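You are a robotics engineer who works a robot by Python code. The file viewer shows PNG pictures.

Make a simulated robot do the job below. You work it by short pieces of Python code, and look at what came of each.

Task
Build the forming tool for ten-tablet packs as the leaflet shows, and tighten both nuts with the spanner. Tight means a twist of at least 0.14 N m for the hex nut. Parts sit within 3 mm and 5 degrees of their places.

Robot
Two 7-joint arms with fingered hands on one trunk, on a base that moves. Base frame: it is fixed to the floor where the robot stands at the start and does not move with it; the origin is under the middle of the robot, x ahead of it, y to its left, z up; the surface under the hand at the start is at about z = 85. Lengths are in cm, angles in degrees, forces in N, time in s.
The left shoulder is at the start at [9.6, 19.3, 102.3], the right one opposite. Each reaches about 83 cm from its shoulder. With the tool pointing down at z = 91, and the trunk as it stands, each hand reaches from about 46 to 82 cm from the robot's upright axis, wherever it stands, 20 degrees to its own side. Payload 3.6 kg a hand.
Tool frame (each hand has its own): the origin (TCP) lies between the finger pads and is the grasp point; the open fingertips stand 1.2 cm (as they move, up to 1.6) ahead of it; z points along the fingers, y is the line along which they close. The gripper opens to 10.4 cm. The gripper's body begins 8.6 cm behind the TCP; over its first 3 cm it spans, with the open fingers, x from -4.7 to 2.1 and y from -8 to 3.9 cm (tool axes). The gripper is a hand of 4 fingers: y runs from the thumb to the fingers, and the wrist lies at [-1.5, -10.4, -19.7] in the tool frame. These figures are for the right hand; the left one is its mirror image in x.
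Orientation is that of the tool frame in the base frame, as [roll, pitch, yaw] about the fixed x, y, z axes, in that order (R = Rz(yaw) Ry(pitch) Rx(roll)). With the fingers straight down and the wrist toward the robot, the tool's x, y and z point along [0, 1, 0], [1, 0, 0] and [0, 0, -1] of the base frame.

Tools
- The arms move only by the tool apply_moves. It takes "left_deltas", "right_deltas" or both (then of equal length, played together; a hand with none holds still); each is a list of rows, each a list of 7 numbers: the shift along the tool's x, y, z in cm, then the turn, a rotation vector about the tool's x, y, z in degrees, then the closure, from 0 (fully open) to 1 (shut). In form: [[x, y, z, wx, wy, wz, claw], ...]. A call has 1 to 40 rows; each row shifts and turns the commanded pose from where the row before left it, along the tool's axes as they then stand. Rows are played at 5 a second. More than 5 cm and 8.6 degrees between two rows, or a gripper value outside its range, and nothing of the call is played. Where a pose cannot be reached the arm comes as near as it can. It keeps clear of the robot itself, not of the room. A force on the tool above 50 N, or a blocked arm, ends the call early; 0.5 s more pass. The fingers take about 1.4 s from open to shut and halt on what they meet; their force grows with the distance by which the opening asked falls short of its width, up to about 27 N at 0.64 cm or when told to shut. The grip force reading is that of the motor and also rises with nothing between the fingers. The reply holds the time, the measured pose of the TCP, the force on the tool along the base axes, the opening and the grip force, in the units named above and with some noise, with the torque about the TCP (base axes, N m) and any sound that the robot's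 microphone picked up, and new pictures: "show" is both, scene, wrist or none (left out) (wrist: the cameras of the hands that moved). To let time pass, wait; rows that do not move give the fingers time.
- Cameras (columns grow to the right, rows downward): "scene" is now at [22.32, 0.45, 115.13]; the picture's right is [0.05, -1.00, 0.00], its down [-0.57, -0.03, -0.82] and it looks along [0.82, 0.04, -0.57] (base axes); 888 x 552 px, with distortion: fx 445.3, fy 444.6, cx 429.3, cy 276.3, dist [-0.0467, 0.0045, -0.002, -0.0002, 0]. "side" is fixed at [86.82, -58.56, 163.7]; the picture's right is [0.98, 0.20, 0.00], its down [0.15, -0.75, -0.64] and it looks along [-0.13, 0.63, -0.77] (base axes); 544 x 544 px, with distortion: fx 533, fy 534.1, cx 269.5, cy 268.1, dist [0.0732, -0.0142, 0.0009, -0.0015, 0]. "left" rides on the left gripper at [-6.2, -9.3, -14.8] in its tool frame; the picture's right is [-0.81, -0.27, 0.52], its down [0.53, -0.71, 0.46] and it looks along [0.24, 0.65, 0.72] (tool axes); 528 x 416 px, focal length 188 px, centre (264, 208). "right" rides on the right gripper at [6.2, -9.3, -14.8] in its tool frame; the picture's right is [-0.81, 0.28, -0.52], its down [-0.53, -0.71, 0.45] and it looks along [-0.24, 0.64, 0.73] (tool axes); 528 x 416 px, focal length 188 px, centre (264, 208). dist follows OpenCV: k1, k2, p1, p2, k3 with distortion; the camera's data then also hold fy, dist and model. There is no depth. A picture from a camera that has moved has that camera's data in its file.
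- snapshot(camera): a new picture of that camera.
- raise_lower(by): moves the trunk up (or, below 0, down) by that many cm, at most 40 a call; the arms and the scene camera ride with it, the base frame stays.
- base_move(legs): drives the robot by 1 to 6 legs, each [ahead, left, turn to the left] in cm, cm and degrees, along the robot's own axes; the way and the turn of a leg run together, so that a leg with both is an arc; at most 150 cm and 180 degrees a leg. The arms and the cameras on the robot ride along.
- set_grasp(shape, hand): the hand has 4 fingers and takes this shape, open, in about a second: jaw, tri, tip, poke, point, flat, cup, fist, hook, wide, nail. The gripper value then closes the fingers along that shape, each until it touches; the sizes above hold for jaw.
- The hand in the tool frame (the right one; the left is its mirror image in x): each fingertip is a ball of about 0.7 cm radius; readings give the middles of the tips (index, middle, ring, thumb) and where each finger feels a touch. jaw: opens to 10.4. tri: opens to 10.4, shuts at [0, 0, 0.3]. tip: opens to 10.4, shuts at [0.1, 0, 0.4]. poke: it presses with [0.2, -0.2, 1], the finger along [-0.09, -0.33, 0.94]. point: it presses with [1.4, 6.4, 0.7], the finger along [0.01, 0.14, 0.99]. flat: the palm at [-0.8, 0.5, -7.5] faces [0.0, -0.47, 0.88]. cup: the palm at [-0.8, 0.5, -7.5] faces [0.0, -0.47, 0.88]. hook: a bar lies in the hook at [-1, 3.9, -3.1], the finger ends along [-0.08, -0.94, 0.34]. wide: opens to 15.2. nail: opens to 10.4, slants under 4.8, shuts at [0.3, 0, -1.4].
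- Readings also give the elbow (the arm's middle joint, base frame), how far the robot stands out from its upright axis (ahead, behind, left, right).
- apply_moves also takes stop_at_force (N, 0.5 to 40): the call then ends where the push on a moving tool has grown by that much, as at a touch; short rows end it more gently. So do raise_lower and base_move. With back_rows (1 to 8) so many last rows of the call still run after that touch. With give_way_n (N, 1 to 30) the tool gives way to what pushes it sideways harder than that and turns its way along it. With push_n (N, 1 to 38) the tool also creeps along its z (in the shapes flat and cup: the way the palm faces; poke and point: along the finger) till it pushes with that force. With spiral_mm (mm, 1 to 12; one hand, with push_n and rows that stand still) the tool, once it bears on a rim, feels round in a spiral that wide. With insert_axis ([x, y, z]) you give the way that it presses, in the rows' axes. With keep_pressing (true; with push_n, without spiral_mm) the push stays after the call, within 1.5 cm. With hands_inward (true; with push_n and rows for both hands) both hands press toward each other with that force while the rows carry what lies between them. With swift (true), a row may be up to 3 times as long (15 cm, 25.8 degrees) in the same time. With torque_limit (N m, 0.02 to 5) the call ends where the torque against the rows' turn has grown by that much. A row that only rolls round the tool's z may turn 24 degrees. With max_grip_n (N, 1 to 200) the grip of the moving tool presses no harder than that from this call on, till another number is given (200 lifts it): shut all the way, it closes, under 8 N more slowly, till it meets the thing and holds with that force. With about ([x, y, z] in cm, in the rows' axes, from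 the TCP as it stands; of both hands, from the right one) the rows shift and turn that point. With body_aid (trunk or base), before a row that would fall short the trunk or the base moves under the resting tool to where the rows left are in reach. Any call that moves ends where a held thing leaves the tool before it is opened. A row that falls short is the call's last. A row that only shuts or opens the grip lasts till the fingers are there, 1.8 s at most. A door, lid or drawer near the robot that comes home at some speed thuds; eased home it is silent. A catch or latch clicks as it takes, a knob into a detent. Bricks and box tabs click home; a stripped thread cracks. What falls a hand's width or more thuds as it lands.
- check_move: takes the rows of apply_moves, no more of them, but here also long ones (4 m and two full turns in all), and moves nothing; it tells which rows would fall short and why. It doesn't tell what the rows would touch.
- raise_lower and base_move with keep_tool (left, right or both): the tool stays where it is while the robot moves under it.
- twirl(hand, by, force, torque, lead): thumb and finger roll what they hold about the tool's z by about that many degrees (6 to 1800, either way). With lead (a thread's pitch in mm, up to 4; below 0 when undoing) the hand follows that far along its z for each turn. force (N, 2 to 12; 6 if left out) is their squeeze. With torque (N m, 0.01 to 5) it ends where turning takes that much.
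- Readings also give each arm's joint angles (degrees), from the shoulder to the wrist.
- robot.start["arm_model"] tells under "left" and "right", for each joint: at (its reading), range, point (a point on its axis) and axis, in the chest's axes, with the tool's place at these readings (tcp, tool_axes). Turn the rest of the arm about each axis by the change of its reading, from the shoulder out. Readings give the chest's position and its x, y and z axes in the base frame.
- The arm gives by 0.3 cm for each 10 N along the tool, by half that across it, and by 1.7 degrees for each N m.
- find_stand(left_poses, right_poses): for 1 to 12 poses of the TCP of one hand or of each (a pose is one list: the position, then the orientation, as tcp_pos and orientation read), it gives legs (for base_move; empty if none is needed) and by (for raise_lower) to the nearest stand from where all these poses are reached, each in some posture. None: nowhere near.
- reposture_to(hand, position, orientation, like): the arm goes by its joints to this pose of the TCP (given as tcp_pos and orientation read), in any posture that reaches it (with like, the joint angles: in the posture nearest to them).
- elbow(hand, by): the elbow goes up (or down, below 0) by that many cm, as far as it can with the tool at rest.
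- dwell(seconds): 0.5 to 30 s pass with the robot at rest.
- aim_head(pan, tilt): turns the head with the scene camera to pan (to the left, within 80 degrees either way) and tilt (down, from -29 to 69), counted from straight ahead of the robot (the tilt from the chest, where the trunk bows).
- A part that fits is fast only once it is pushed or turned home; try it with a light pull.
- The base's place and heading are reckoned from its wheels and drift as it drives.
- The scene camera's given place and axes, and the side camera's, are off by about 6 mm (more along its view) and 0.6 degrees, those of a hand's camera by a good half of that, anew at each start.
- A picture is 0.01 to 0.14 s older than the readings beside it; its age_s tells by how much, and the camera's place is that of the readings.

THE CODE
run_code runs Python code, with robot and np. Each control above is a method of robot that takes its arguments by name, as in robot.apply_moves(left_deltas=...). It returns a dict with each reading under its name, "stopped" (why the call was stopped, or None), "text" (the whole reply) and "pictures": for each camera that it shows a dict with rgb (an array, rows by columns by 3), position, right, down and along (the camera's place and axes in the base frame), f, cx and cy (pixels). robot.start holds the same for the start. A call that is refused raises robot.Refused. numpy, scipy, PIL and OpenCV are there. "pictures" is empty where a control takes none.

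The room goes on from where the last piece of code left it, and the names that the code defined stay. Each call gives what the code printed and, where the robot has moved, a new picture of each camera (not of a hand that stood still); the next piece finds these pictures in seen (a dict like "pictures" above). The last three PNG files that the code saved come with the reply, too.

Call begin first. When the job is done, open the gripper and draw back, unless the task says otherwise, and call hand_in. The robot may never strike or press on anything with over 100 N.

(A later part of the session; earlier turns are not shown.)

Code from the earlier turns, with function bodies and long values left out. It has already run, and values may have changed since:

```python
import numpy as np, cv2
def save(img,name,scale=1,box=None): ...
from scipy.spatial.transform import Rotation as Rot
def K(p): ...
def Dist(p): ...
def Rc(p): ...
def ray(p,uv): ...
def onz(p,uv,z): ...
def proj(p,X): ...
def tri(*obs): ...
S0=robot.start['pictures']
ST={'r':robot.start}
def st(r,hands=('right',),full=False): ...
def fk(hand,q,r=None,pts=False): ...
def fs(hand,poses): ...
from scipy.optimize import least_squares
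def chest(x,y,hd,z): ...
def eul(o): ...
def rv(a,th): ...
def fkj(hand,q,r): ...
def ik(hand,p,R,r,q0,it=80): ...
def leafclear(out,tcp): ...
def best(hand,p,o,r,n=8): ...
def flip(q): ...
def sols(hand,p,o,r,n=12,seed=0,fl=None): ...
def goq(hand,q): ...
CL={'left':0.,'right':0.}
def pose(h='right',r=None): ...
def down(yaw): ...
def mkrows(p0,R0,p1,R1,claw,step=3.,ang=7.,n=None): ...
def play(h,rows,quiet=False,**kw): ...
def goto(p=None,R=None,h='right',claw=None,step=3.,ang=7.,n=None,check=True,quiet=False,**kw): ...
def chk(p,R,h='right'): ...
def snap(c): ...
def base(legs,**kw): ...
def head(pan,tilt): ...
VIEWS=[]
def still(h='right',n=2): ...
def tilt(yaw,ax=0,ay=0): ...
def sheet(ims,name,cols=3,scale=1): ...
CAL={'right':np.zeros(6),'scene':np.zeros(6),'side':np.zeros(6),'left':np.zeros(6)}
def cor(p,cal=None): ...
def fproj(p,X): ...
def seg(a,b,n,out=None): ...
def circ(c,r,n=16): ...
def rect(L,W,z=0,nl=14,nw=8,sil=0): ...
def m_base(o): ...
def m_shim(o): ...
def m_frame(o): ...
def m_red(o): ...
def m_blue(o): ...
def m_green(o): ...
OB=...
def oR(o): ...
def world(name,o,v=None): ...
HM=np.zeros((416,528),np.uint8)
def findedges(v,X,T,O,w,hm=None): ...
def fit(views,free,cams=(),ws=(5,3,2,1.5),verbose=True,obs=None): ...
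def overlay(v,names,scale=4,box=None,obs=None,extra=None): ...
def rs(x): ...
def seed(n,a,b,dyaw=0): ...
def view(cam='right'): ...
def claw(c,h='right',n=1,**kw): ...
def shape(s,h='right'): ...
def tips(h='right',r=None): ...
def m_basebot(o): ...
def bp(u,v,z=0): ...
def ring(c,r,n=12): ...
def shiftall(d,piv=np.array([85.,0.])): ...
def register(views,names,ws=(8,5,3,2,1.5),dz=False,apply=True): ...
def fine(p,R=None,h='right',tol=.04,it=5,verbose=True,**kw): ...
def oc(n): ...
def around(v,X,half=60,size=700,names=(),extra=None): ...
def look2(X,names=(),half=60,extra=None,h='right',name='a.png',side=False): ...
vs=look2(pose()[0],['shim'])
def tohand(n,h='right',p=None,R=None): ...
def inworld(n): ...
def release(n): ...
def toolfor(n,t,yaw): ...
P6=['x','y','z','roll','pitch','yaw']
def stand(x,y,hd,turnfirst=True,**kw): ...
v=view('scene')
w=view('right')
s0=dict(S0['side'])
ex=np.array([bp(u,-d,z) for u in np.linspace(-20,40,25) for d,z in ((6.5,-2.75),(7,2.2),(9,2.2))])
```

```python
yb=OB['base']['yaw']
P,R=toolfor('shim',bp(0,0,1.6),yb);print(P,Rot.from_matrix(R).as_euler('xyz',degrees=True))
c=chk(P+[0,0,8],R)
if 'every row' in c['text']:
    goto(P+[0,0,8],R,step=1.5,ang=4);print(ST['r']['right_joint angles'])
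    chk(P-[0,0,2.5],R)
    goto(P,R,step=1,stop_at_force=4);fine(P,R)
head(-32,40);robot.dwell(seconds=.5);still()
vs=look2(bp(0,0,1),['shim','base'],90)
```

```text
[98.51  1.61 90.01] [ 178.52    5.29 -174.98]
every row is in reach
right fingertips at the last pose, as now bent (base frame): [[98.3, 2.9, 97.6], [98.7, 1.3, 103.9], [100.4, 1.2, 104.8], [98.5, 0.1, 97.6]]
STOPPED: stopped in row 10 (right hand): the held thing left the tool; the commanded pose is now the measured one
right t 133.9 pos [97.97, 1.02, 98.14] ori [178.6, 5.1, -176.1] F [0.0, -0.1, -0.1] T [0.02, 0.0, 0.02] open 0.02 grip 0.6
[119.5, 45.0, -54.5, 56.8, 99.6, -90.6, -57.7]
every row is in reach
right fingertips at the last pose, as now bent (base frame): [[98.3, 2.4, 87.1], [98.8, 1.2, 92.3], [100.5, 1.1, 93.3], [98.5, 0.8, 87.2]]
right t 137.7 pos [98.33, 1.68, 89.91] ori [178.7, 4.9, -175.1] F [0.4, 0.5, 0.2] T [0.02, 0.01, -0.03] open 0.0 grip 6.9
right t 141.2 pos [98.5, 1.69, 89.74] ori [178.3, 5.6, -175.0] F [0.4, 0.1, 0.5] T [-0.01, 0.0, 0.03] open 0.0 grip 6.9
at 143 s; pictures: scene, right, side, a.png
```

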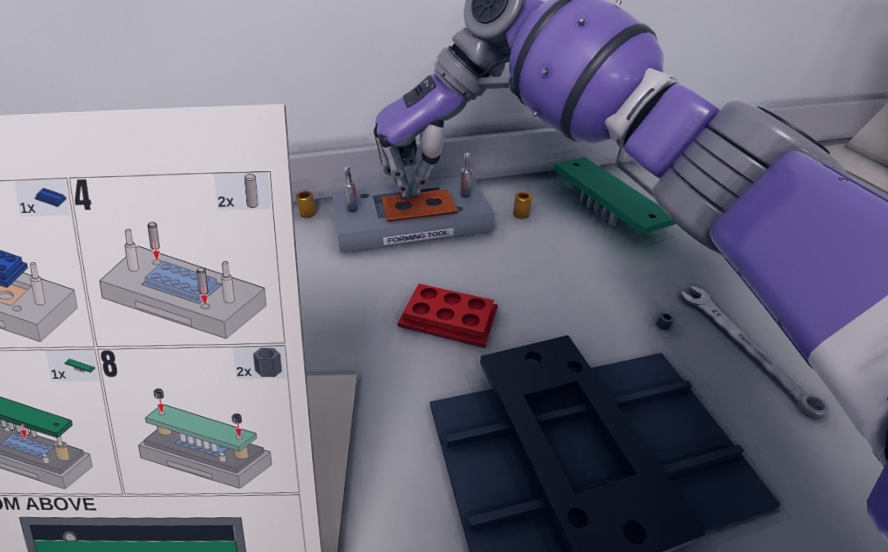

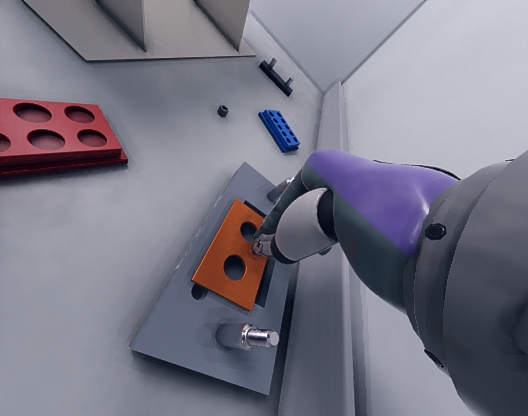

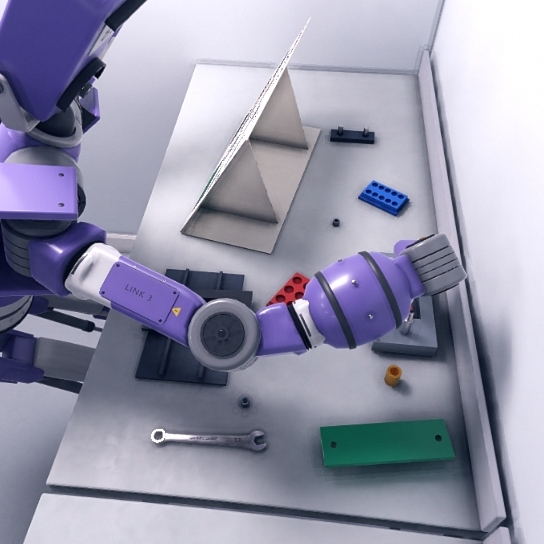

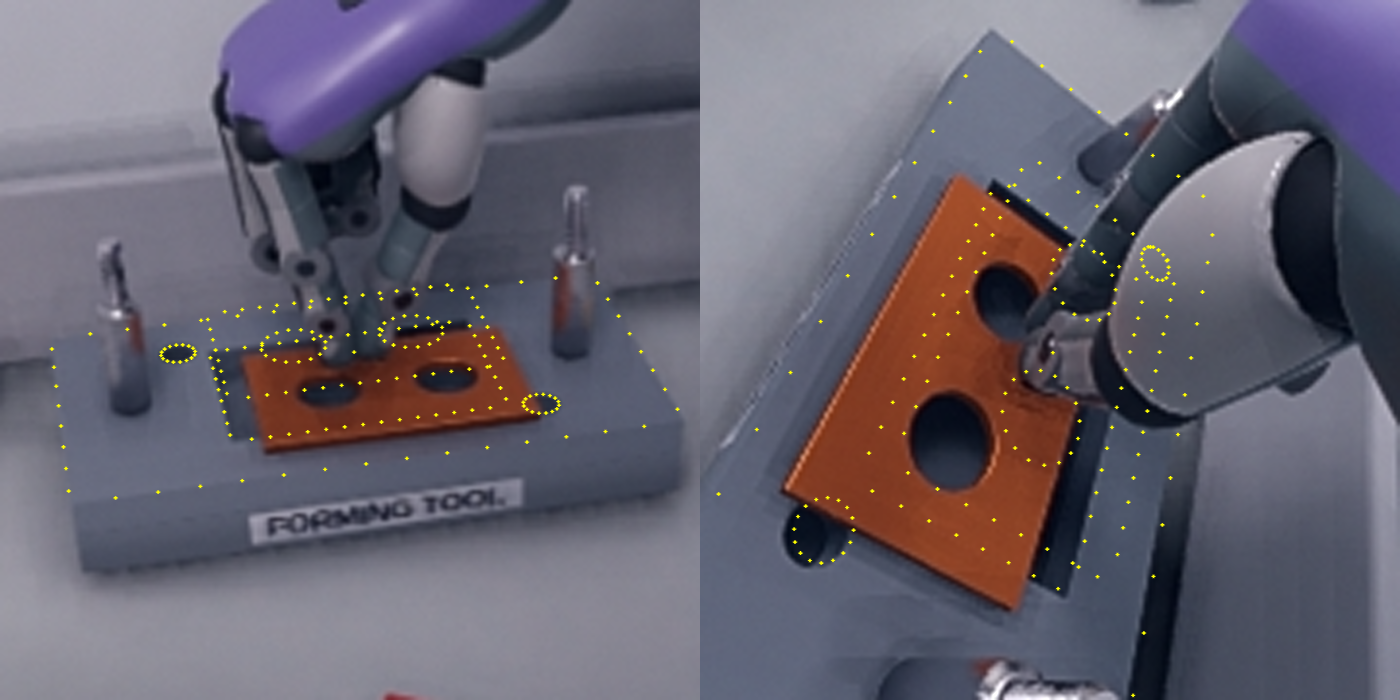

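```python
class Halt(Exception): pass
def play(h,rows,quiet=False,ok=False,**kw):
    kw.setdefault('show','none')
    for i in range(0,len(rows),40):
        r=robot.apply_moves(**{h+'_deltas':rows[i:i+40]},**kw);ST['r']=r
        CL[h]=rows[min(i+39,len(rows)-1)][6]
        if r['stopped']: break
    if not quiet or r['stopped']: st(r,(h,))
    ex=[l for l in r['text'].split('\n') if ':' not in l.split('(')[0] or l.startswith(('sound','heard'))]
    if ex and not r['stopped']: print('NOTE',ex)
    if r['stopped'] and not ok: raise Halt(r['stopped'])
    return r
def base(legs,**kw):
    r=robot.base_move(legs=legs,**kw);ST['r']=r
    print('base',r['robot x, y, heading'],r['stopped'],r['time'],r['chest position'],r['right_tcp_pos'])
    if r['stopped']: raise Halt(r['stopped'])
    return r
print(ST['r']['text'])
o=OB['shim'];o.pop('held');t=bp(-.7,.9,.3);o.update(x=t[0],y=t[1],z=t[2],yaw=95.5,roll=0,pitch=0)
register(vs[:1],['base','red','frame','green'],apply=False,dz=True)
register(vs[1:],['base','red'],apply=False,dz=True)
head(-45,15);v=view('scene');save(v['rgb'],'a.png',2)
save(seen['side']['rgb'],'b.png',5,(360,200,520,380))
```

```text
time: 143.2
left_tcp_pos: [58.69, 32.19, 167.79]
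left_orientation: [80.8, 32.0, 30.5]
left_force: [-0.2, 0.4, -0.2]
left_mean force: [-0.26, 0.27, 0.19]
left_ft_torque: [0.0, -0.07, 0.0]
left_opening: 10.38
left_grip_force: 0.0
left_shape: jaw
left_fingertips: [[-0.56, 5.79, 0.38], [1.16, 5.86, 0.44], [2.82, 5.96, 0.01], [-0.04, -5.93, 0.16]]
left_joint angles: [160.3, 14.8, 0.2, 54.7, 69.7, -60.4, 38.0]
left_elbow: [44.91, 38.91, 127.29]
right_tcp_pos: [98.47, 1.65, 89.96]
right_orientation: [178.6, 5.2, -175.1]
right_force: [0.5, -0.5, 0.8]
right_mean force: [0.14, 0.11, 0.02]
right_ft_torque: [0.02, 0.03, -0.01]
right_opening: 0.0
right_grip_force: 6.9
right_shape: tip
right_fingertips: [[0.21, 0.42, 0.39], [-0.75, -0.23, -5.9], [-2.46, -0.39, -6.52], [0.01, -0.64, 0.36]]
right_joint angles: [109.3, 45.2, -53.0, 58.1, 98.5, -83.6, -62.8]
right_elbow: [73.5, -21.53, 102.36]
right joints allow a turn about the tool's z of: [200.0, -20.0]
trunk travel left (down, up): [-30.0, 23.6]
robot x, y, heading: [28.02, 1.3, 24.8]
stands out: [68.6, 28.4, 39.7, 49.4]
chest position: [34.33, 4.1, 108.12]
chest axes: [[0.7492, 0.349, -0.5629], [-0.4223, 0.9065, 0.0], [0.5102, 0.2377, 0.8265]]
head pan, tilt: [-32.1, 40.0]
drift [-0.02  0.    0.    0.01] n 330 mad 0.11
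drift [-0.1  -0.11 -0.08 -0.03] n 102 mad 0.22
at 144 s; pictures: scene, side, a.png, b.png
```

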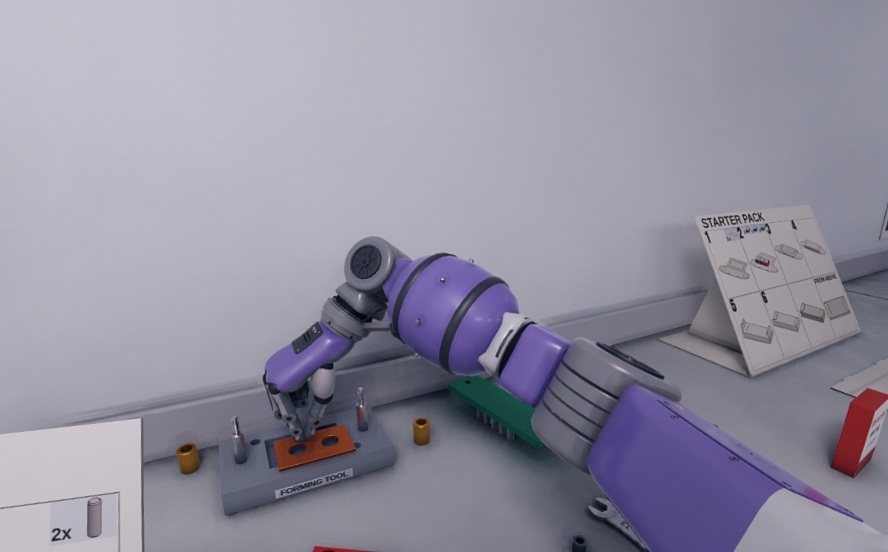

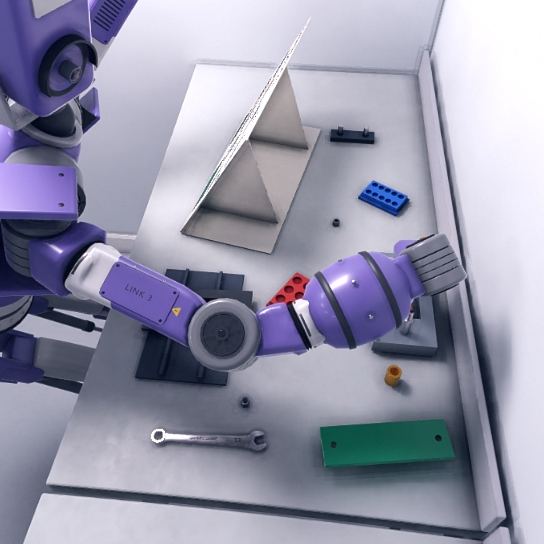

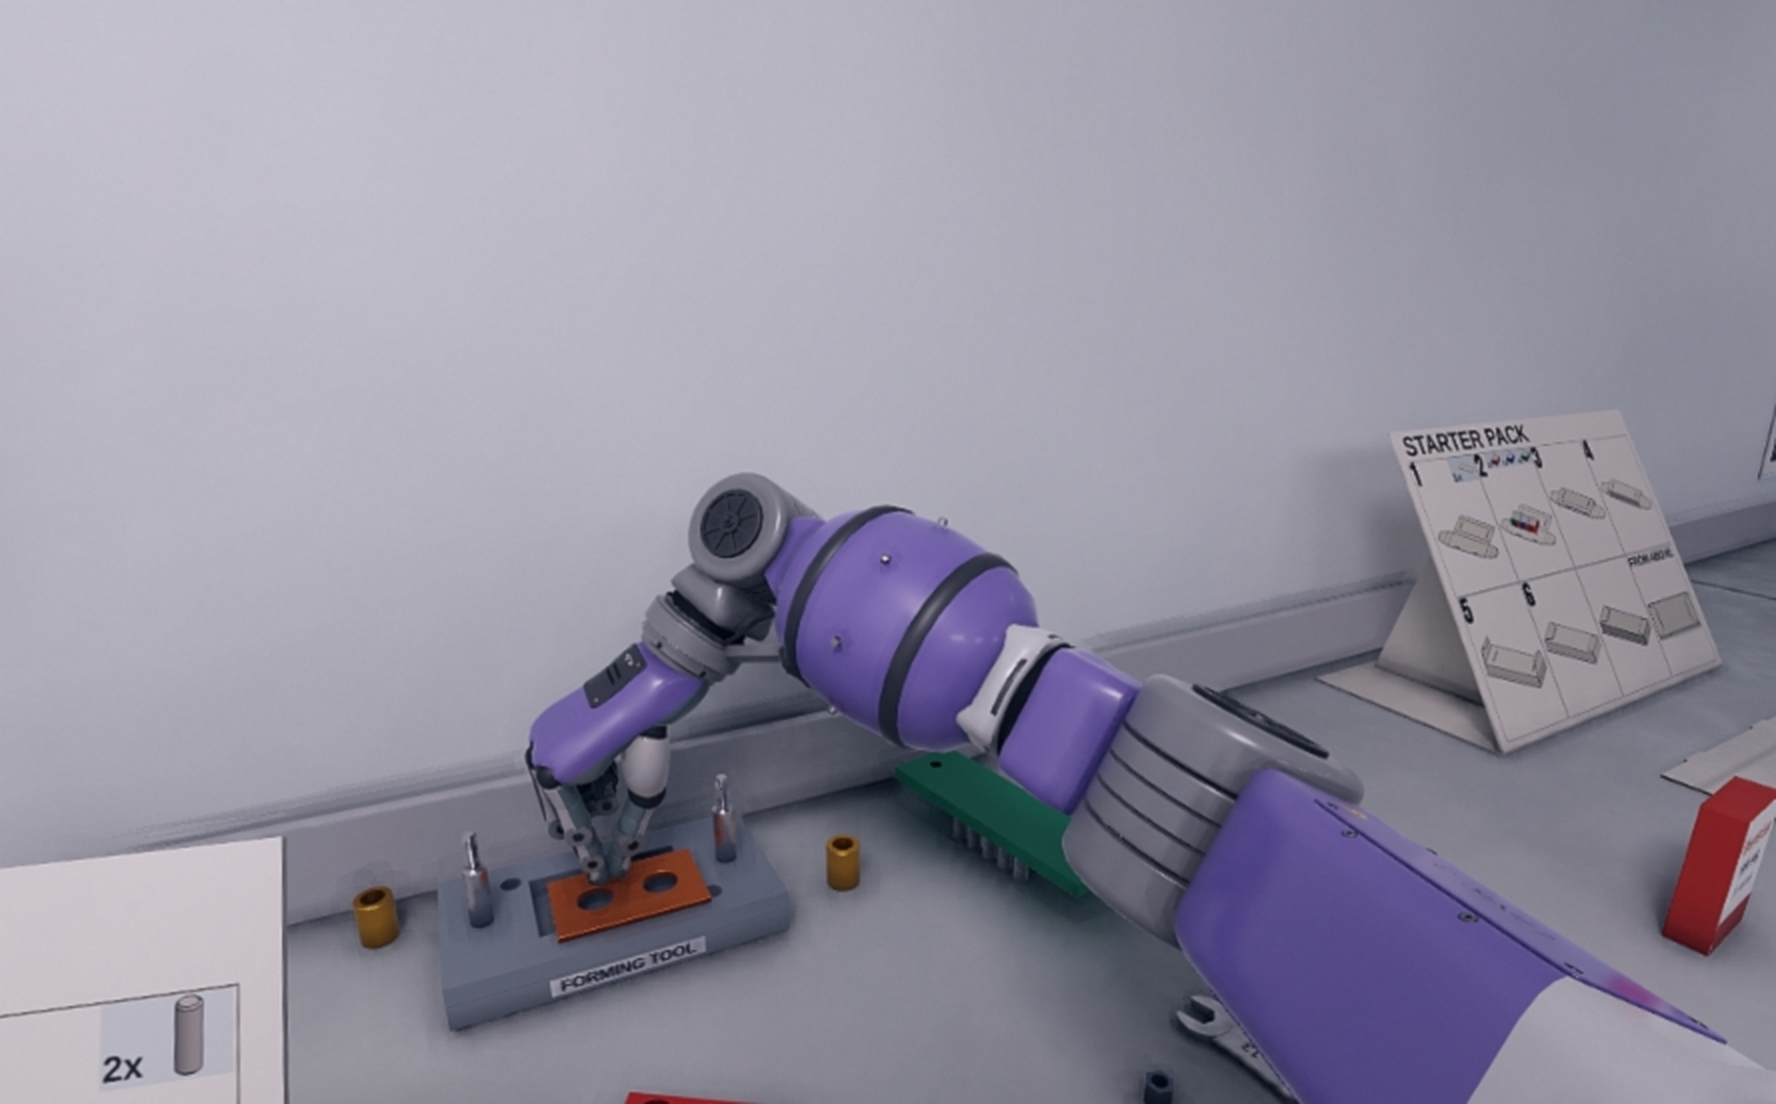

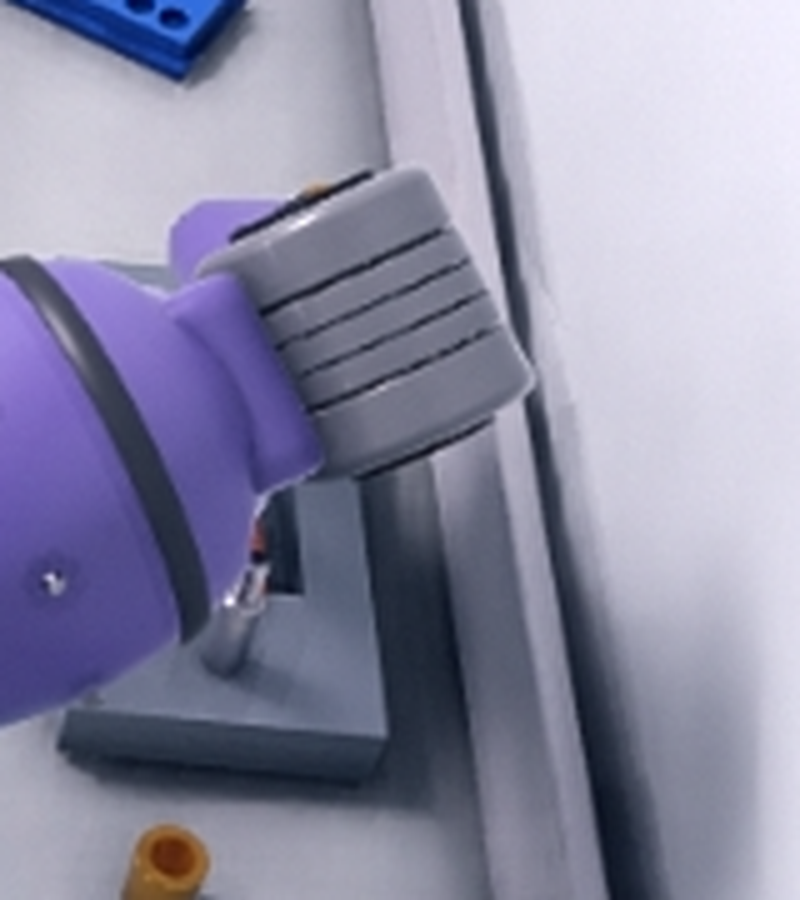

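```python
V2=[vs[0],vs[1]]
HMT=HM.copy();cv2.fillPoly(HMT,[np.array([(244,235),(262,205),(300,160),(330,200),(300,285),(270,282),(244,272)])],1)
vs[1]['mask']=HMT
goto([98.3,1.6,98],185,step=2)
poses=[([97,-4,98],tilt(170,0,12)),([95,-5,98],tilt(140,-12,0)),([96,-6,98],tilt(120,15,-15)),([98,-6,98],tilt(95,0,0)),([98,-7,98],tilt(80,-10,20)),([98,-4,98],tilt(100,20,15)),([94,-10,97],tilt(120,-15,-15))]
for P,R in poses:
    c=robot.check_move(right_deltas=mkrows(*pose(),P,R,1)); 
    if 'every row' not in c['text']: print('skip',P,c['text']);continue
    r=goto(P,R);still(n=5);w=view();w['mask']=HMT;V2.append(w);print(w['age_s'],ST['r']['right_joint angles'],ST['r']['right_elbow'])
sheet([overlay(v,['base','red'],1,box=(0,0,528,416)) for v in V2[1:]],'a.png')
```

```text
right t 145.9 pos [98.16, 1.65, 98.02] ori [179.8, -0.2, -175.0] F [0.3, 0.9, 1.0] T [0.03, 0.01, 0.01] open 0.0 grip 7.2
NOTE ['trunk travel left (down, up): [-30.0, 23.6]']
right t 147.0 pos [96.99, -4.01, 97.9] ori [179.9, -12.1, 170.2] F [0.1, -0.7, -0.1] T [0.0, -0.04, 0.03] open 0.0 grip 7.2
NOTE ['trunk travel left (down, up): [-30.0, 23.6]']
NOTE ['trunk travel left (down, up): [-30.0, 23.6]']
0.079 [121.8, 45.9, -54.7, 45.4, 101.8, -98.7, -46.5] [74.11, -21.51, 107.29]
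right t 149.9 pos [95.05, -5.07, 98.15] ori [168.0, 0.3, 140.2] F [-0.2, 0.0, -0.1] T [0.03, -0.01, 0.0] open 0.0 grip 6.6
NOTE ['trunk travel left (down, up): [-30.0, 23.6]']
NOTE ['trunk travel left (down, up): [-30.0, 23.6]']
0.095 [104.4, 73.5, -50.9, 97.6, 89.9, -61.6, -4.0] [66.28, -34.55, 104.95]
right t 152.8 pos [95.98, -5.94, 98.13] ori [-164.6, 14.7, 121.8] F [-0.2, 1.1, -0.3] T [-0.03, 0.01, 0.0] open 0.0 grip 7.2
NOTE ['trunk travel left (down, up): [-30.0, 23.6]']
NOTE ['trunk travel left (down, up): [-30.0, 23.6]']
0.094 [121.2, 53.0, -62.1, 85.5, 64.1, -99.6, 14.8] [72.52, -25.09, 107.05]
right t 155.2 pos [97.98, -6.09, 97.89] ori [179.8, -0.1, 95.0] F [-0.8, 0.4, 0.2] T [0.02, 0.01, -0.01] open 0.0 grip 7.2
NOTE ['trunk travel left (down, up): [-30.0, 23.6]']
NOTE ['trunk travel left (down, up): [-30.0, 23.6]']
0.093 [114.6, 60.4, -57.7, 94.0, 58.6, -89.1, 45.5] [71.12, -28.9, 105.71]
right t 157.6 pos [98.01, -6.86, 98.11] ori [169.3, -19.9, 82.1] F [-0.1, -0.6, 0.5] T [-0.03, 0.01, 0.03] open 0.0 grip 7.4
NOTE ['trunk travel left (down, up): [-30.0, 23.6]']
NOTE ['trunk travel left (down, up): [-30.0, 23.6]']
0.092 [103.2, 72.3, -52.5, 108.3, 51.8, -74.1, 74.5] [66.56, -33.87, 104.7]
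right t 160.3 pos [98.14, -3.89, 98.09] ori [-159.4, -15.1, 97.4] F [-0.4, 0.6, 0.4] T [-0.03, 0.02, 0.04] open 0.0 grip 6.9
NOTE ['trunk travel left (down, up): [-30.0, 23.6]']
NOTE ['trunk travel left (down, up): [-30.0, 23.6]']
0.091 [118.9, 50.9, -54.9, 66.1, 77.9, -94.8, 31.3] [73.33, -24.02, 106.69]
right t 163.4 pos [93.92, -10.03, 96.89] ori [164.9, 15.0, 117.7] F [0.1, -0.9, 0.3] T [0.01, 0.0, 0.0] open 0.0 grip 6.8
NOTE ['trunk travel left (down, up): [-30.0, 23.6]']
NOTE ['trunk travel left (down, up): [-30.0, 23.6]']
0.09 [102.3, 82.3, -54.6, 118.4, 55.8, -65.0, 29.9] [63.08, -37.86, 106.56]
at 165 s; pictures: scene, right, side, a.png
```

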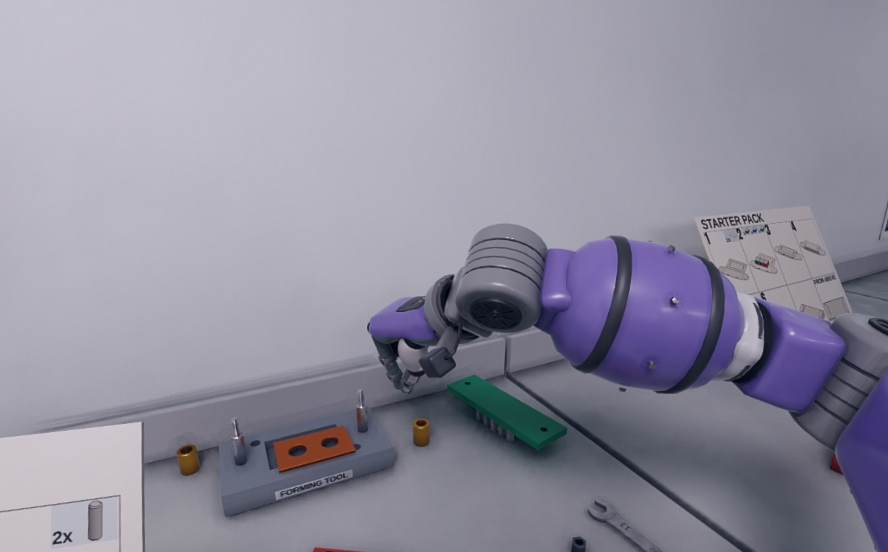

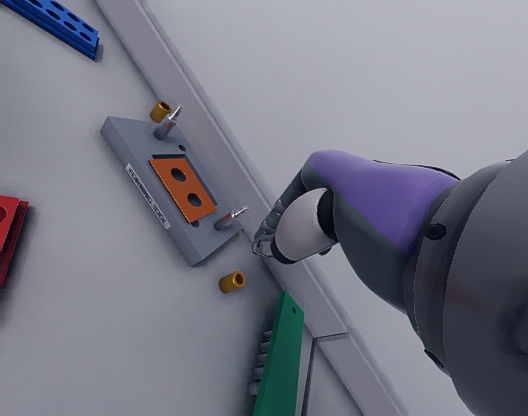

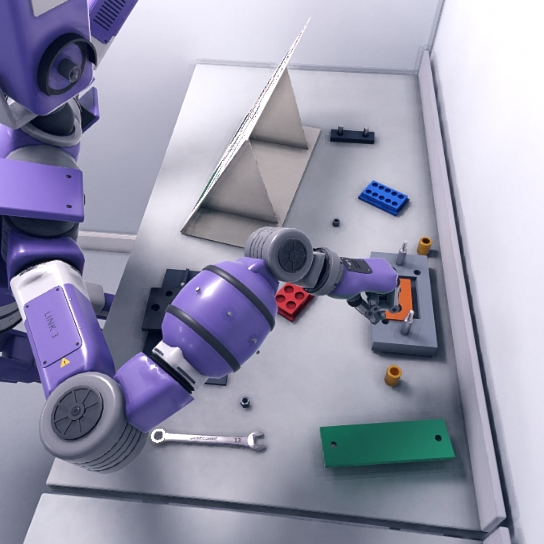

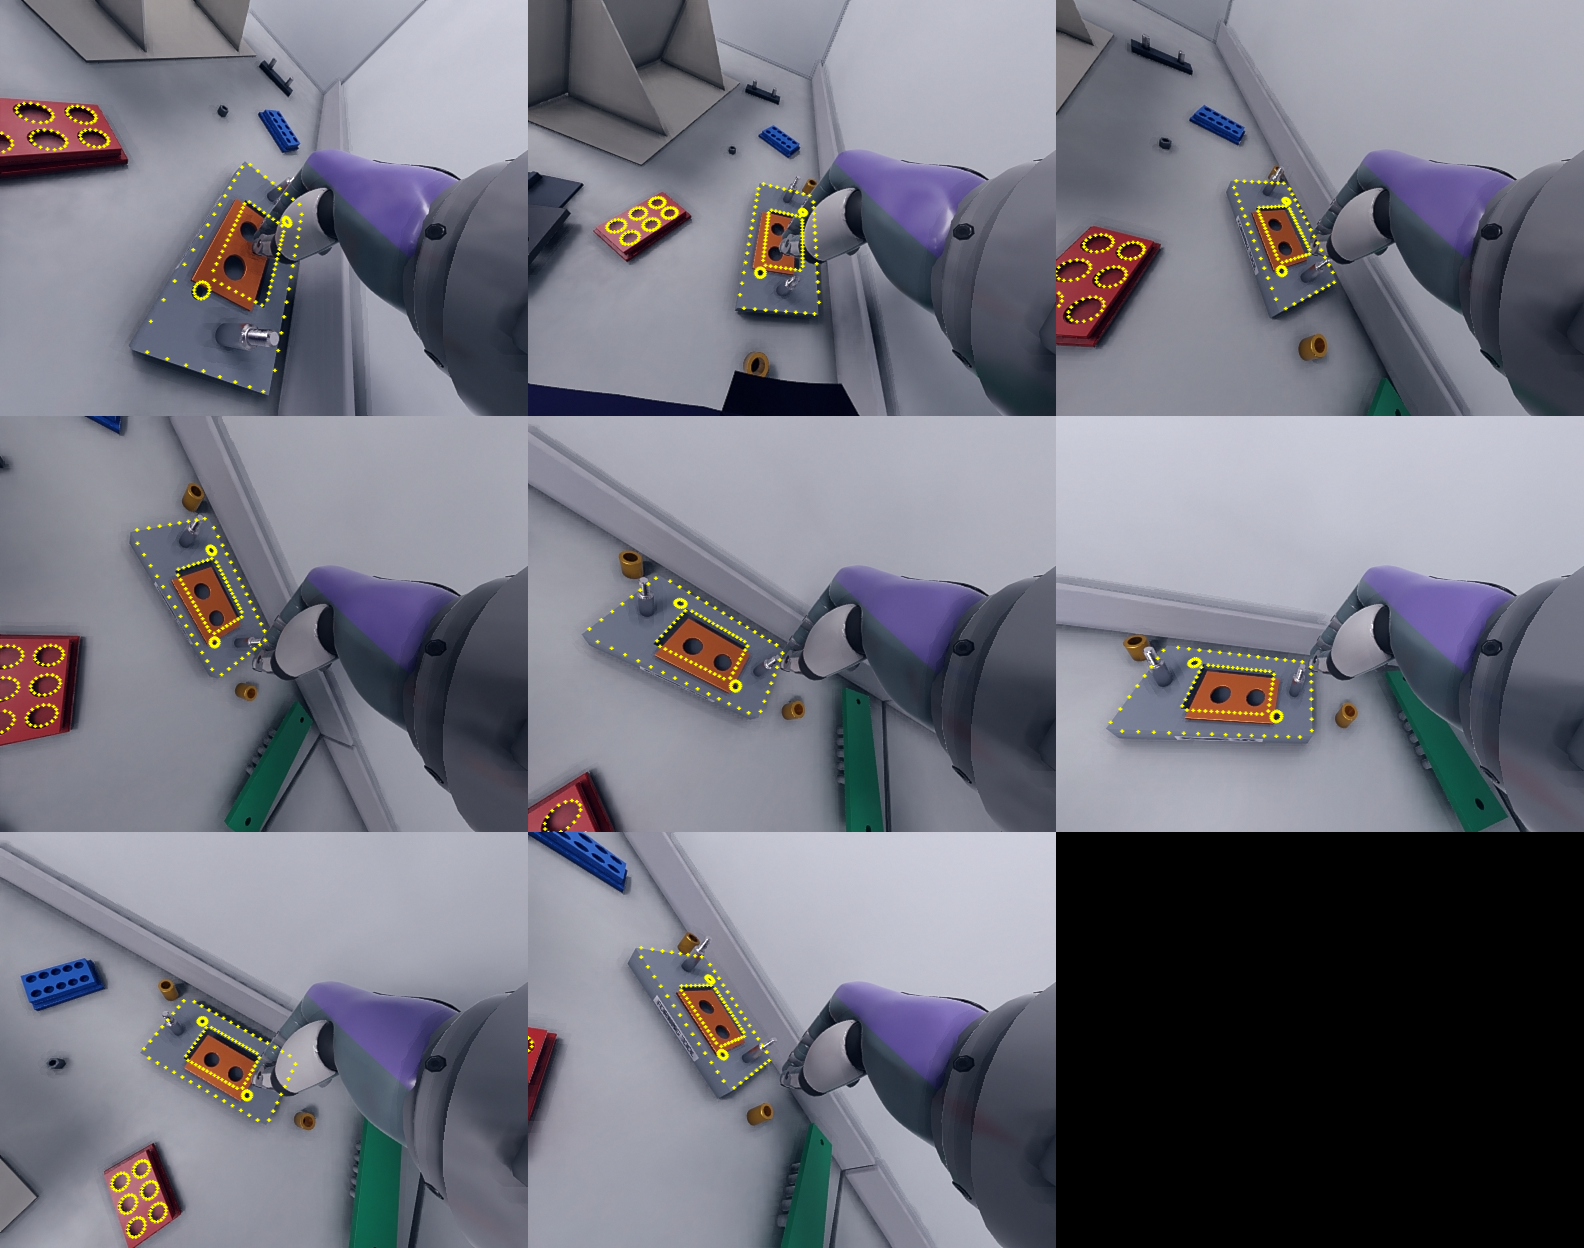

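```python
import copy
def play(h,rows,quiet=False,ok=False,**kw):
    kw.setdefault('show','none')
    for i in range(0,len(rows),40):
        r=robot.apply_moves(**{h+'_deltas':rows[i:i+40]},**kw);ST['r']=r
        CL[h]=rows[min(i+39,len(rows)-1)][6]
        if r['stopped']: break
    if not quiet or r['stopped']: st(r,(h,))
    known=('time','left','right','trunk','robot x','stands','chest','head','stopped')
    ex=[l for l in r['text'].split('\n') if not l.startswith(known)]
    if ex: print('NOTE',ex)
    if r['stopped'] and not ok: raise Halt(r['stopped'])
    return r
def cor(p,cal=None):
    c=CAL[p['cam']] if cal is None else cal
    if 'R0' not in p:
        U,_,Vt=np.linalg.svd(Rc(p));p['R0']=U@Vt
    q=dict(p);R=p['R0']
    q['position']=np.array(p['position'])+R.T@c[:3]
    R2=Rot.from_rotvec(np.radians(c[3:6])).as_matrix()@R
    q['right'],q['down'],q['along']=R2
    if len(c)>6: q['f']=p['f']+c[6];q['fy']=p.get('fy',p['f'])+c[6];q['cx']=p['cx']+c[7];q['cy']=p['cy']+c[8]
    return q
def fit(views,free,cams=(),ws=(5,3,2,1.5),verbose=True,obs=None):
    obs=obs or OB
    keys=[(n,k) for n in free for k in free[n]]
    def setx(x):
        for (n,k),a in zip(keys,x): obs[n][k]=float(a)
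        j=len(keys)
        for c in cams: m=len(CAL[c]);CAL[c]=np.array(x[j:j+m]);j+=m
    x=np.array([obs[n].get(k,0.) for n,k in keys]+[a for c in cams for a in CAL[c]],float)
    for w in ws:
        M=[[ (n,)+findedges(v,*world(n,obs[n],v),w) for n in free if n not in v.get('skip',())] for v in views]
        def res(x,split=False):
            setx(x);Wd={n:world(n,obs[n])[0] for n in free if not obs[n].get('held')};out=[]
            for v,m in zip(views,M):
                p=cor(v);o=[np.sum((fproj(p,(Wd[n] if n in Wd else world(n,obs[n],v)[0])[i])-e)*nn,1) for n,i,e,nn in m if len(i)]
                out.append(np.concatenate(o) if o else np.zeros(0))
            return out if split else np.concatenate(out)
        S=least_squares(res,x,loss='cauchy',f_scale=max(.35,w/5),max_nfev=25,x_scale='jac');x=S.x;setx(x)
    if verbose:
        print('views n/mad',[(len(a),round(float(np.median(abs(a))),2)) for a in res(x,True) if len(a)])
        for n in free: print(n,{k:round(obs[n][k],2) for k in free[n]})
        for c in cams: print(c,CAL[c])
OLD={'base1':dict(OB['base'],x=98.87,y=1.45,z=87.74,yaw=95.47),'red1':dict(OB['red'],x=79.94,y=-.67,z=86.52,yaw=63.83),'green1':dict(OB['green'],x=97.51,y=-25.8,z=88.44,yaw=15.51),
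 'frame1':dict(OB['frame'],x=64.12,y=-8.02,z=87.21,yaw=8.56),'shim1':dict(OB['shim'],x=64.17,y=-16.48,z=86.59,yaw=5.58)}
P4=['x','y','z','yaw']
fit([V2[0]]+V2[3:],{'shim':P6},ws=(8,5,3,2))
ALL={**OB,**OLD}
for v in VIEWS: v['skip']=tuple(OB)
for v in V2: v['skip']=tuple(OLD)+('frame',)
V2[2]['skip']+=('green',)
CAL0=copy.deepcopy(CAL)
CAL['right']=np.r_[CAL['right'],0,0,0]
fr={n:P4 for n in ALL if n!='frame'};fr['shim']=P6
fit(VIEWS+V2,fr,cams=('right','scene'),ws=(3,2,1.5),obs=ALL)
sheet([overlay(v,['base','shim'],520) for v in V2],'a.png')
```

```text
views n/mad [(45, 0.28), (50, 0.47), (62, 0.36), (62, 0.22), (61, 1.04), (52, 0.39), (54, 0.45)]
shim {'x': 97.54, 'y': 0.63, 'z': 88.14, 'roll': -0.04, 'pitch': -0.11, 'yaw': 95.0}
views n/mad [(237, 0.16), (167, 0.4), (132, 0.28), (212, 0.37), (214, 0.63), (264, 0.3), (215, 0.21), (348, 0.13), (198, 0.24), (297, 0.16), (231, 0.26), (171, 0.26), (138, 0.12), (409, 0.11), (407, 0.15), (234, 0.12), (331, 0.1), (277, 0.1), (262, 0.16), (123, 0.44), (131, 0.32), (163, 0.47), (241, 0.22), (178, 0.24), (146, 0.67), (207, 0.37), (160, 0.24)]
base {'x': 98.71, 'y': 1.59, 'z': 87.82, 'yaw': 95.54}
shim {'x': 97.57, 'y': 0.6, 'z': 88.19, 'roll': -0.71, 'pitch': -0.2, 'yaw': 94.99}
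red {'x': 79.82, 'y': -0.55, 'z': 86.6, 'yaw': 63.79}
green {'x': 97.55, 'y': -25.76, 'z': 88.48, 'yaw': 15.91}
base1 {'x': 98.86, 'y': 1.42, 'z': 87.84, 'yaw': 95.48}
red1 {'x': 79.95, 'y': -0.68, 'z': 86.6, 'yaw': 63.83}
green1 {'x': 97.51, 'y': -25.82, 'z': 88.54, 'yaw': 15.54}
frame1 {'x': 64.14, 'y': -8.03, 'z': 87.29, 'yaw': 8.53}
shim1 {'x': 64.19, 'y': -16.48, 'z': 86.68, 'yaw': 5.57}
right [ 0.06  0.46  0.82  0.31  0.53  0.15 -1.04 -0.83  0.03]
scene [-0.32  0.5   0.4   0.52  0.21 -0.53]
at 165 s; pictures: a.png
```

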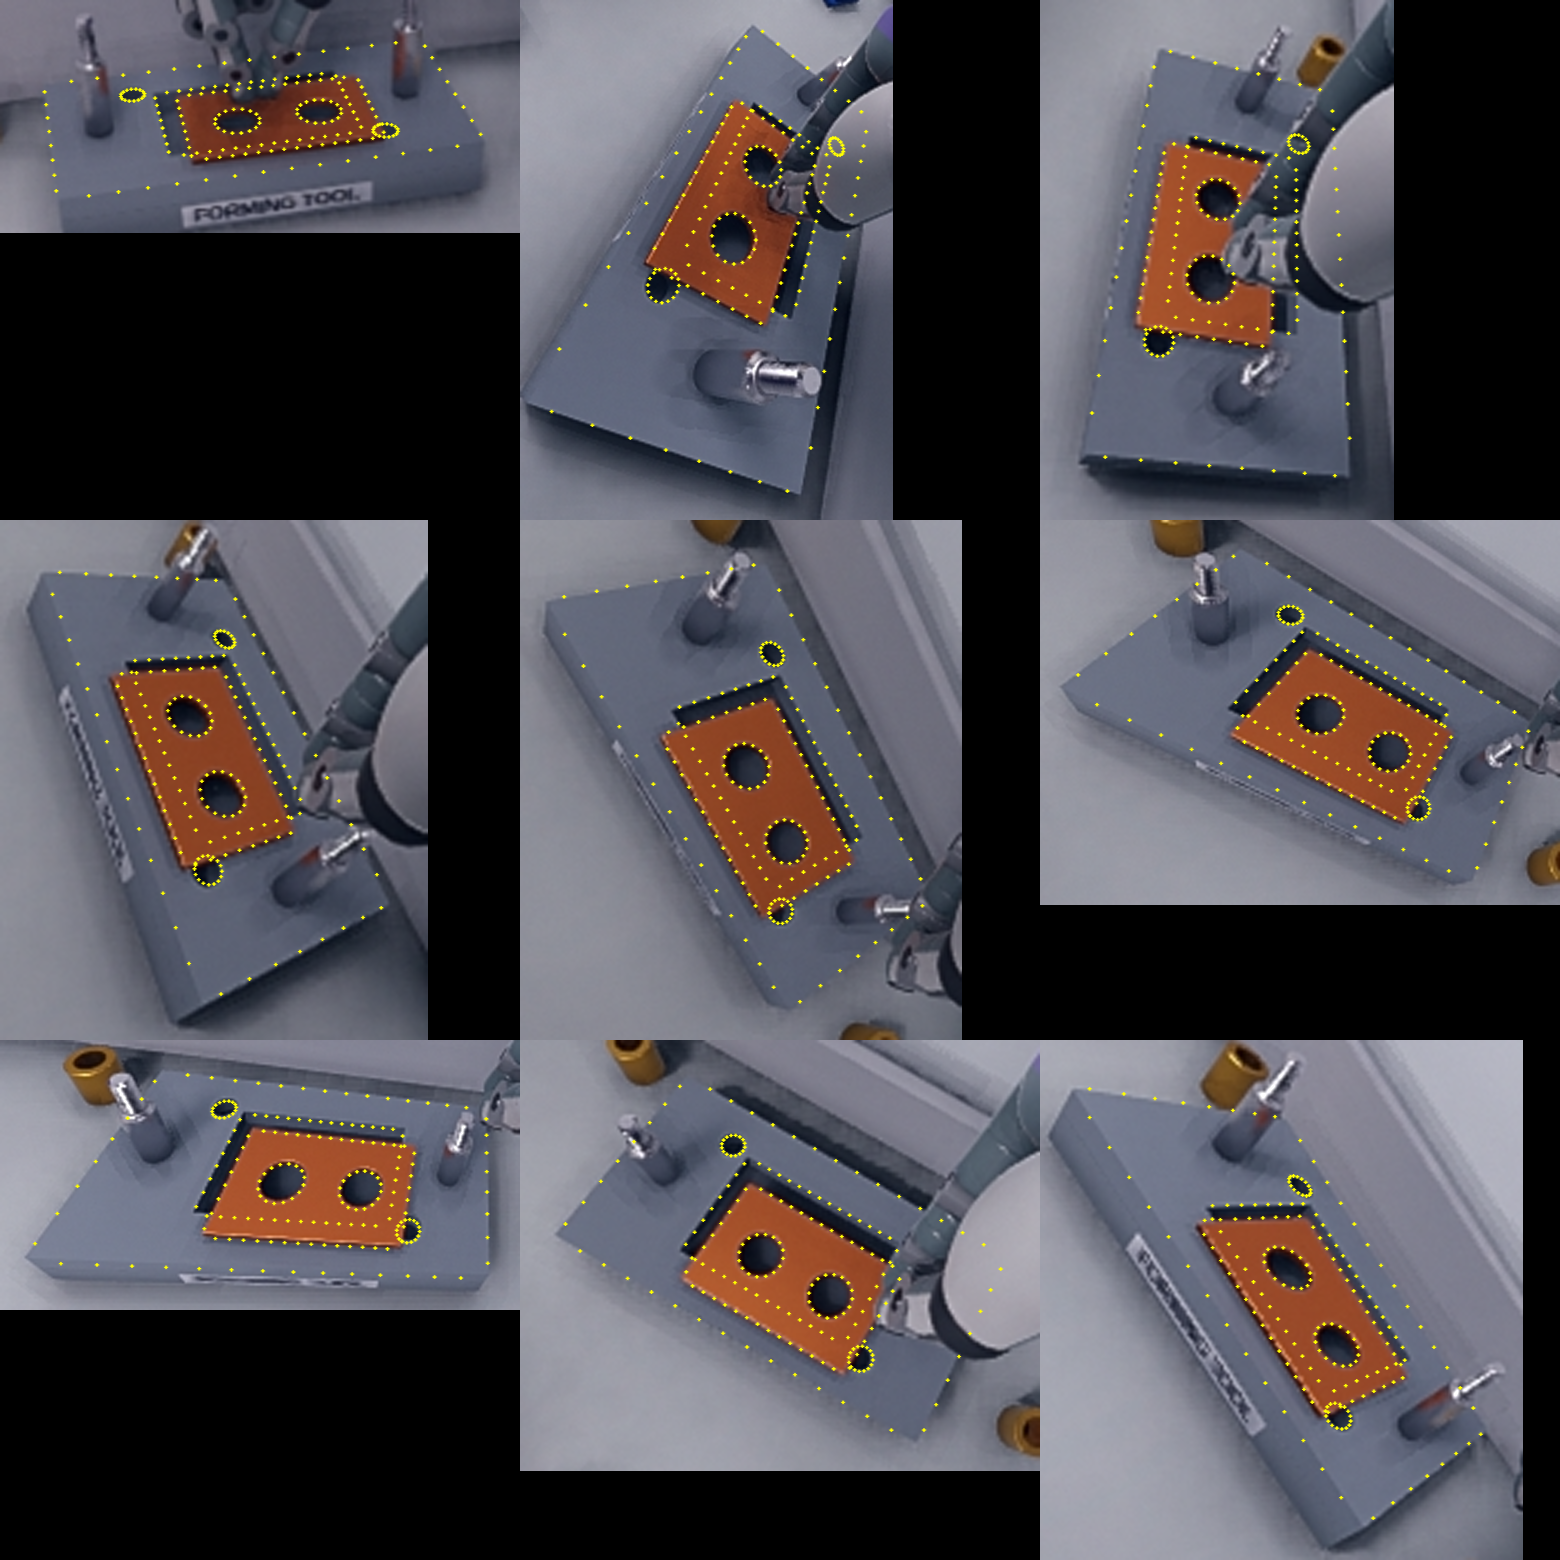

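```python
c=oc('shim');yaw=OB['shim']['yaw']+90
goto([96,-3,99],160)
claw(.73,n=2)
goto([c[0],c[1],98],yaw)
head(-32,40)
goto([c[0],c[1],90],yaw,step=.7,stop_at_force=3)
fine([c[0],c[1],90],yaw);print(ST['r']['right_fingertips'])
vs=look2(tips()[[0,3]],['shim'],70)
```

```text
right t 166.4 pos [95.95, -2.98, 98.88] ori [-179.8, -0.4, 160.5] F [-0.6, -0.2, -0.5] T [0.01, -0.02, -0.01] open 0.0 grip 7.4
right t 167.7 pos [95.93, -2.99, 99.05] ori [-179.7, -0.1, 160.3] F [-0.1, 0.2, 0.9] T [0.0, 0.03, -0.04] open 2.94 grip 0.1
right t 169.0 pos [97.46, 0.79, 97.97] ori [179.4, -0.1, -174.9] F [0.2, 0.6, 0.8] T [-0.01, -0.01, 0.0] open 2.94 grip 0.0
right t 173.9 pos [97.78, 0.59, 89.8] ori [-179.8, 0.4, -175.1] F [-0.2, 0.3, -1.0] T [0.02, 0.0, 0.0] open 2.94 grip 0.1
right t 177.5 pos [97.58, 0.55, 89.99] ori [-180.0, -0.2, -175.2] F [0.6, 0.3, 0.1] T [0.0, -0.02, 0.0] open 2.94 grip 0.2
[[-0.04, 2.05, 0.43], [-0.83, -0.41, -4.74], [-2.49, -0.67, -5.54], [-0.03, -2.2, 0.31]]
at 178 s; pictures: scene, right, side, a.png
```

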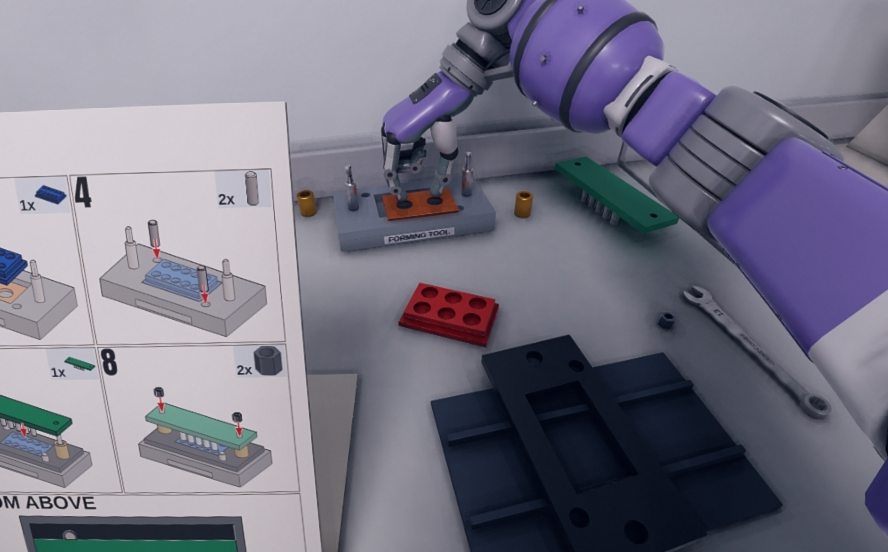

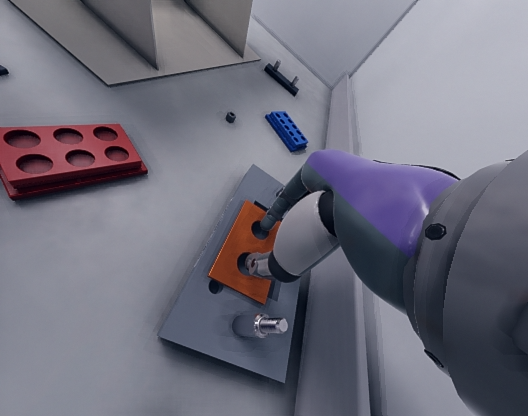

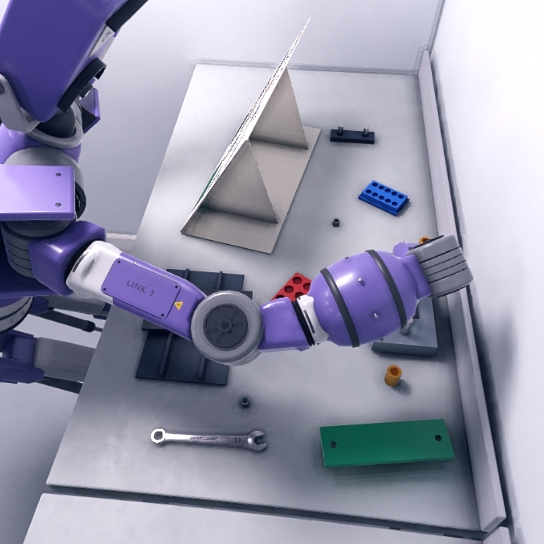

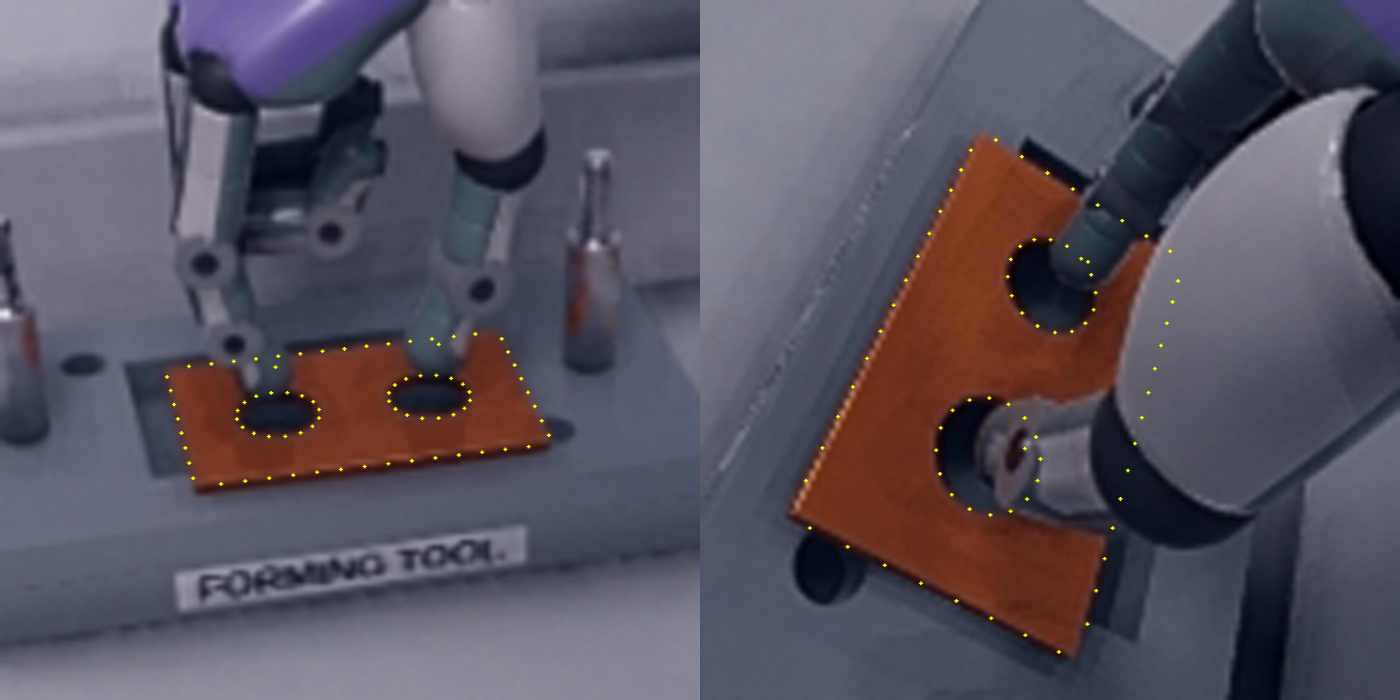

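```python
claw(.77,n=2);print(ST['r']['right_fingertips'])
r=goto([c[0],c[1],88.45],yaw,step=.2,stop_at_force=3,ok=True)
r=claw(1,max_grip_n=6);r=still(n=3);st(r);print(r['right_fingertips'],r.get('right_touch'),r['right_mean force'])
tohand('shim');print(OB['shim'])
vs=look2(oc('base'),['shim','base'],70)
```

```text
right t 178.6 pos [97.58, 0.54, 89.99] ori [-180.0, -0.2, -175.2] F [0.2, 0.1, -1.4] T [-0.01, 0.02, -0.04] open 2.22 grip 0.0
[[-0.08, 1.78, 0.39], [-0.87, -0.35, -4.82], [-2.49, -0.7, -5.59], [-0.01, -1.92, 0.34]]
right t 180.6 pos [97.36, 0.8, 88.35] ori [-179.9, 0.3, -174.7] F [-0.5, -0.3, 0.1] T [-0.03, 0.03, -0.01] open 2.26 grip 0.0
right t 181.7 pos [97.35, 0.8, 88.32] ori [-179.9, 0.3, -174.7] F [0.2, -1.2, -0.6] T [0.0, -0.04, -0.03] open 1.28 grip 5.8
right t 182.7 pos [97.35, 0.81, 88.33] ori [-179.9, 0.3, -174.7] F [-1.0, 0.2, 0.1] T [0.01, -0.01, 0.0] open 1.22 grip 6.2
[[0.08, 1.19, 0.53], [-0.8, -0.29, -5.82], [-2.48, -0.47, -6.45], [-0.03, -1.63, 0.27]] [[0.07, 0.76, 0.41], None, None, [-0.08, -1.09, 0.31]] [0.15, -0.49, 0.15]
{'x': -0.19880322103377038, 'y': -0.22579917641733588, 'z': 0.13867401708168275, 'yaw': 90.31175203613348, 'L': 9.126175071760363, 'W': 5.744712656991257, 'a': 2.000862246835097, 'r': 1.0754841569124338, 'roll': 179.591845946511, 'pitch': 0.29816203906768557, 'held': 'right'}
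at 183 s; pictures: scene, right, side, a.png
```

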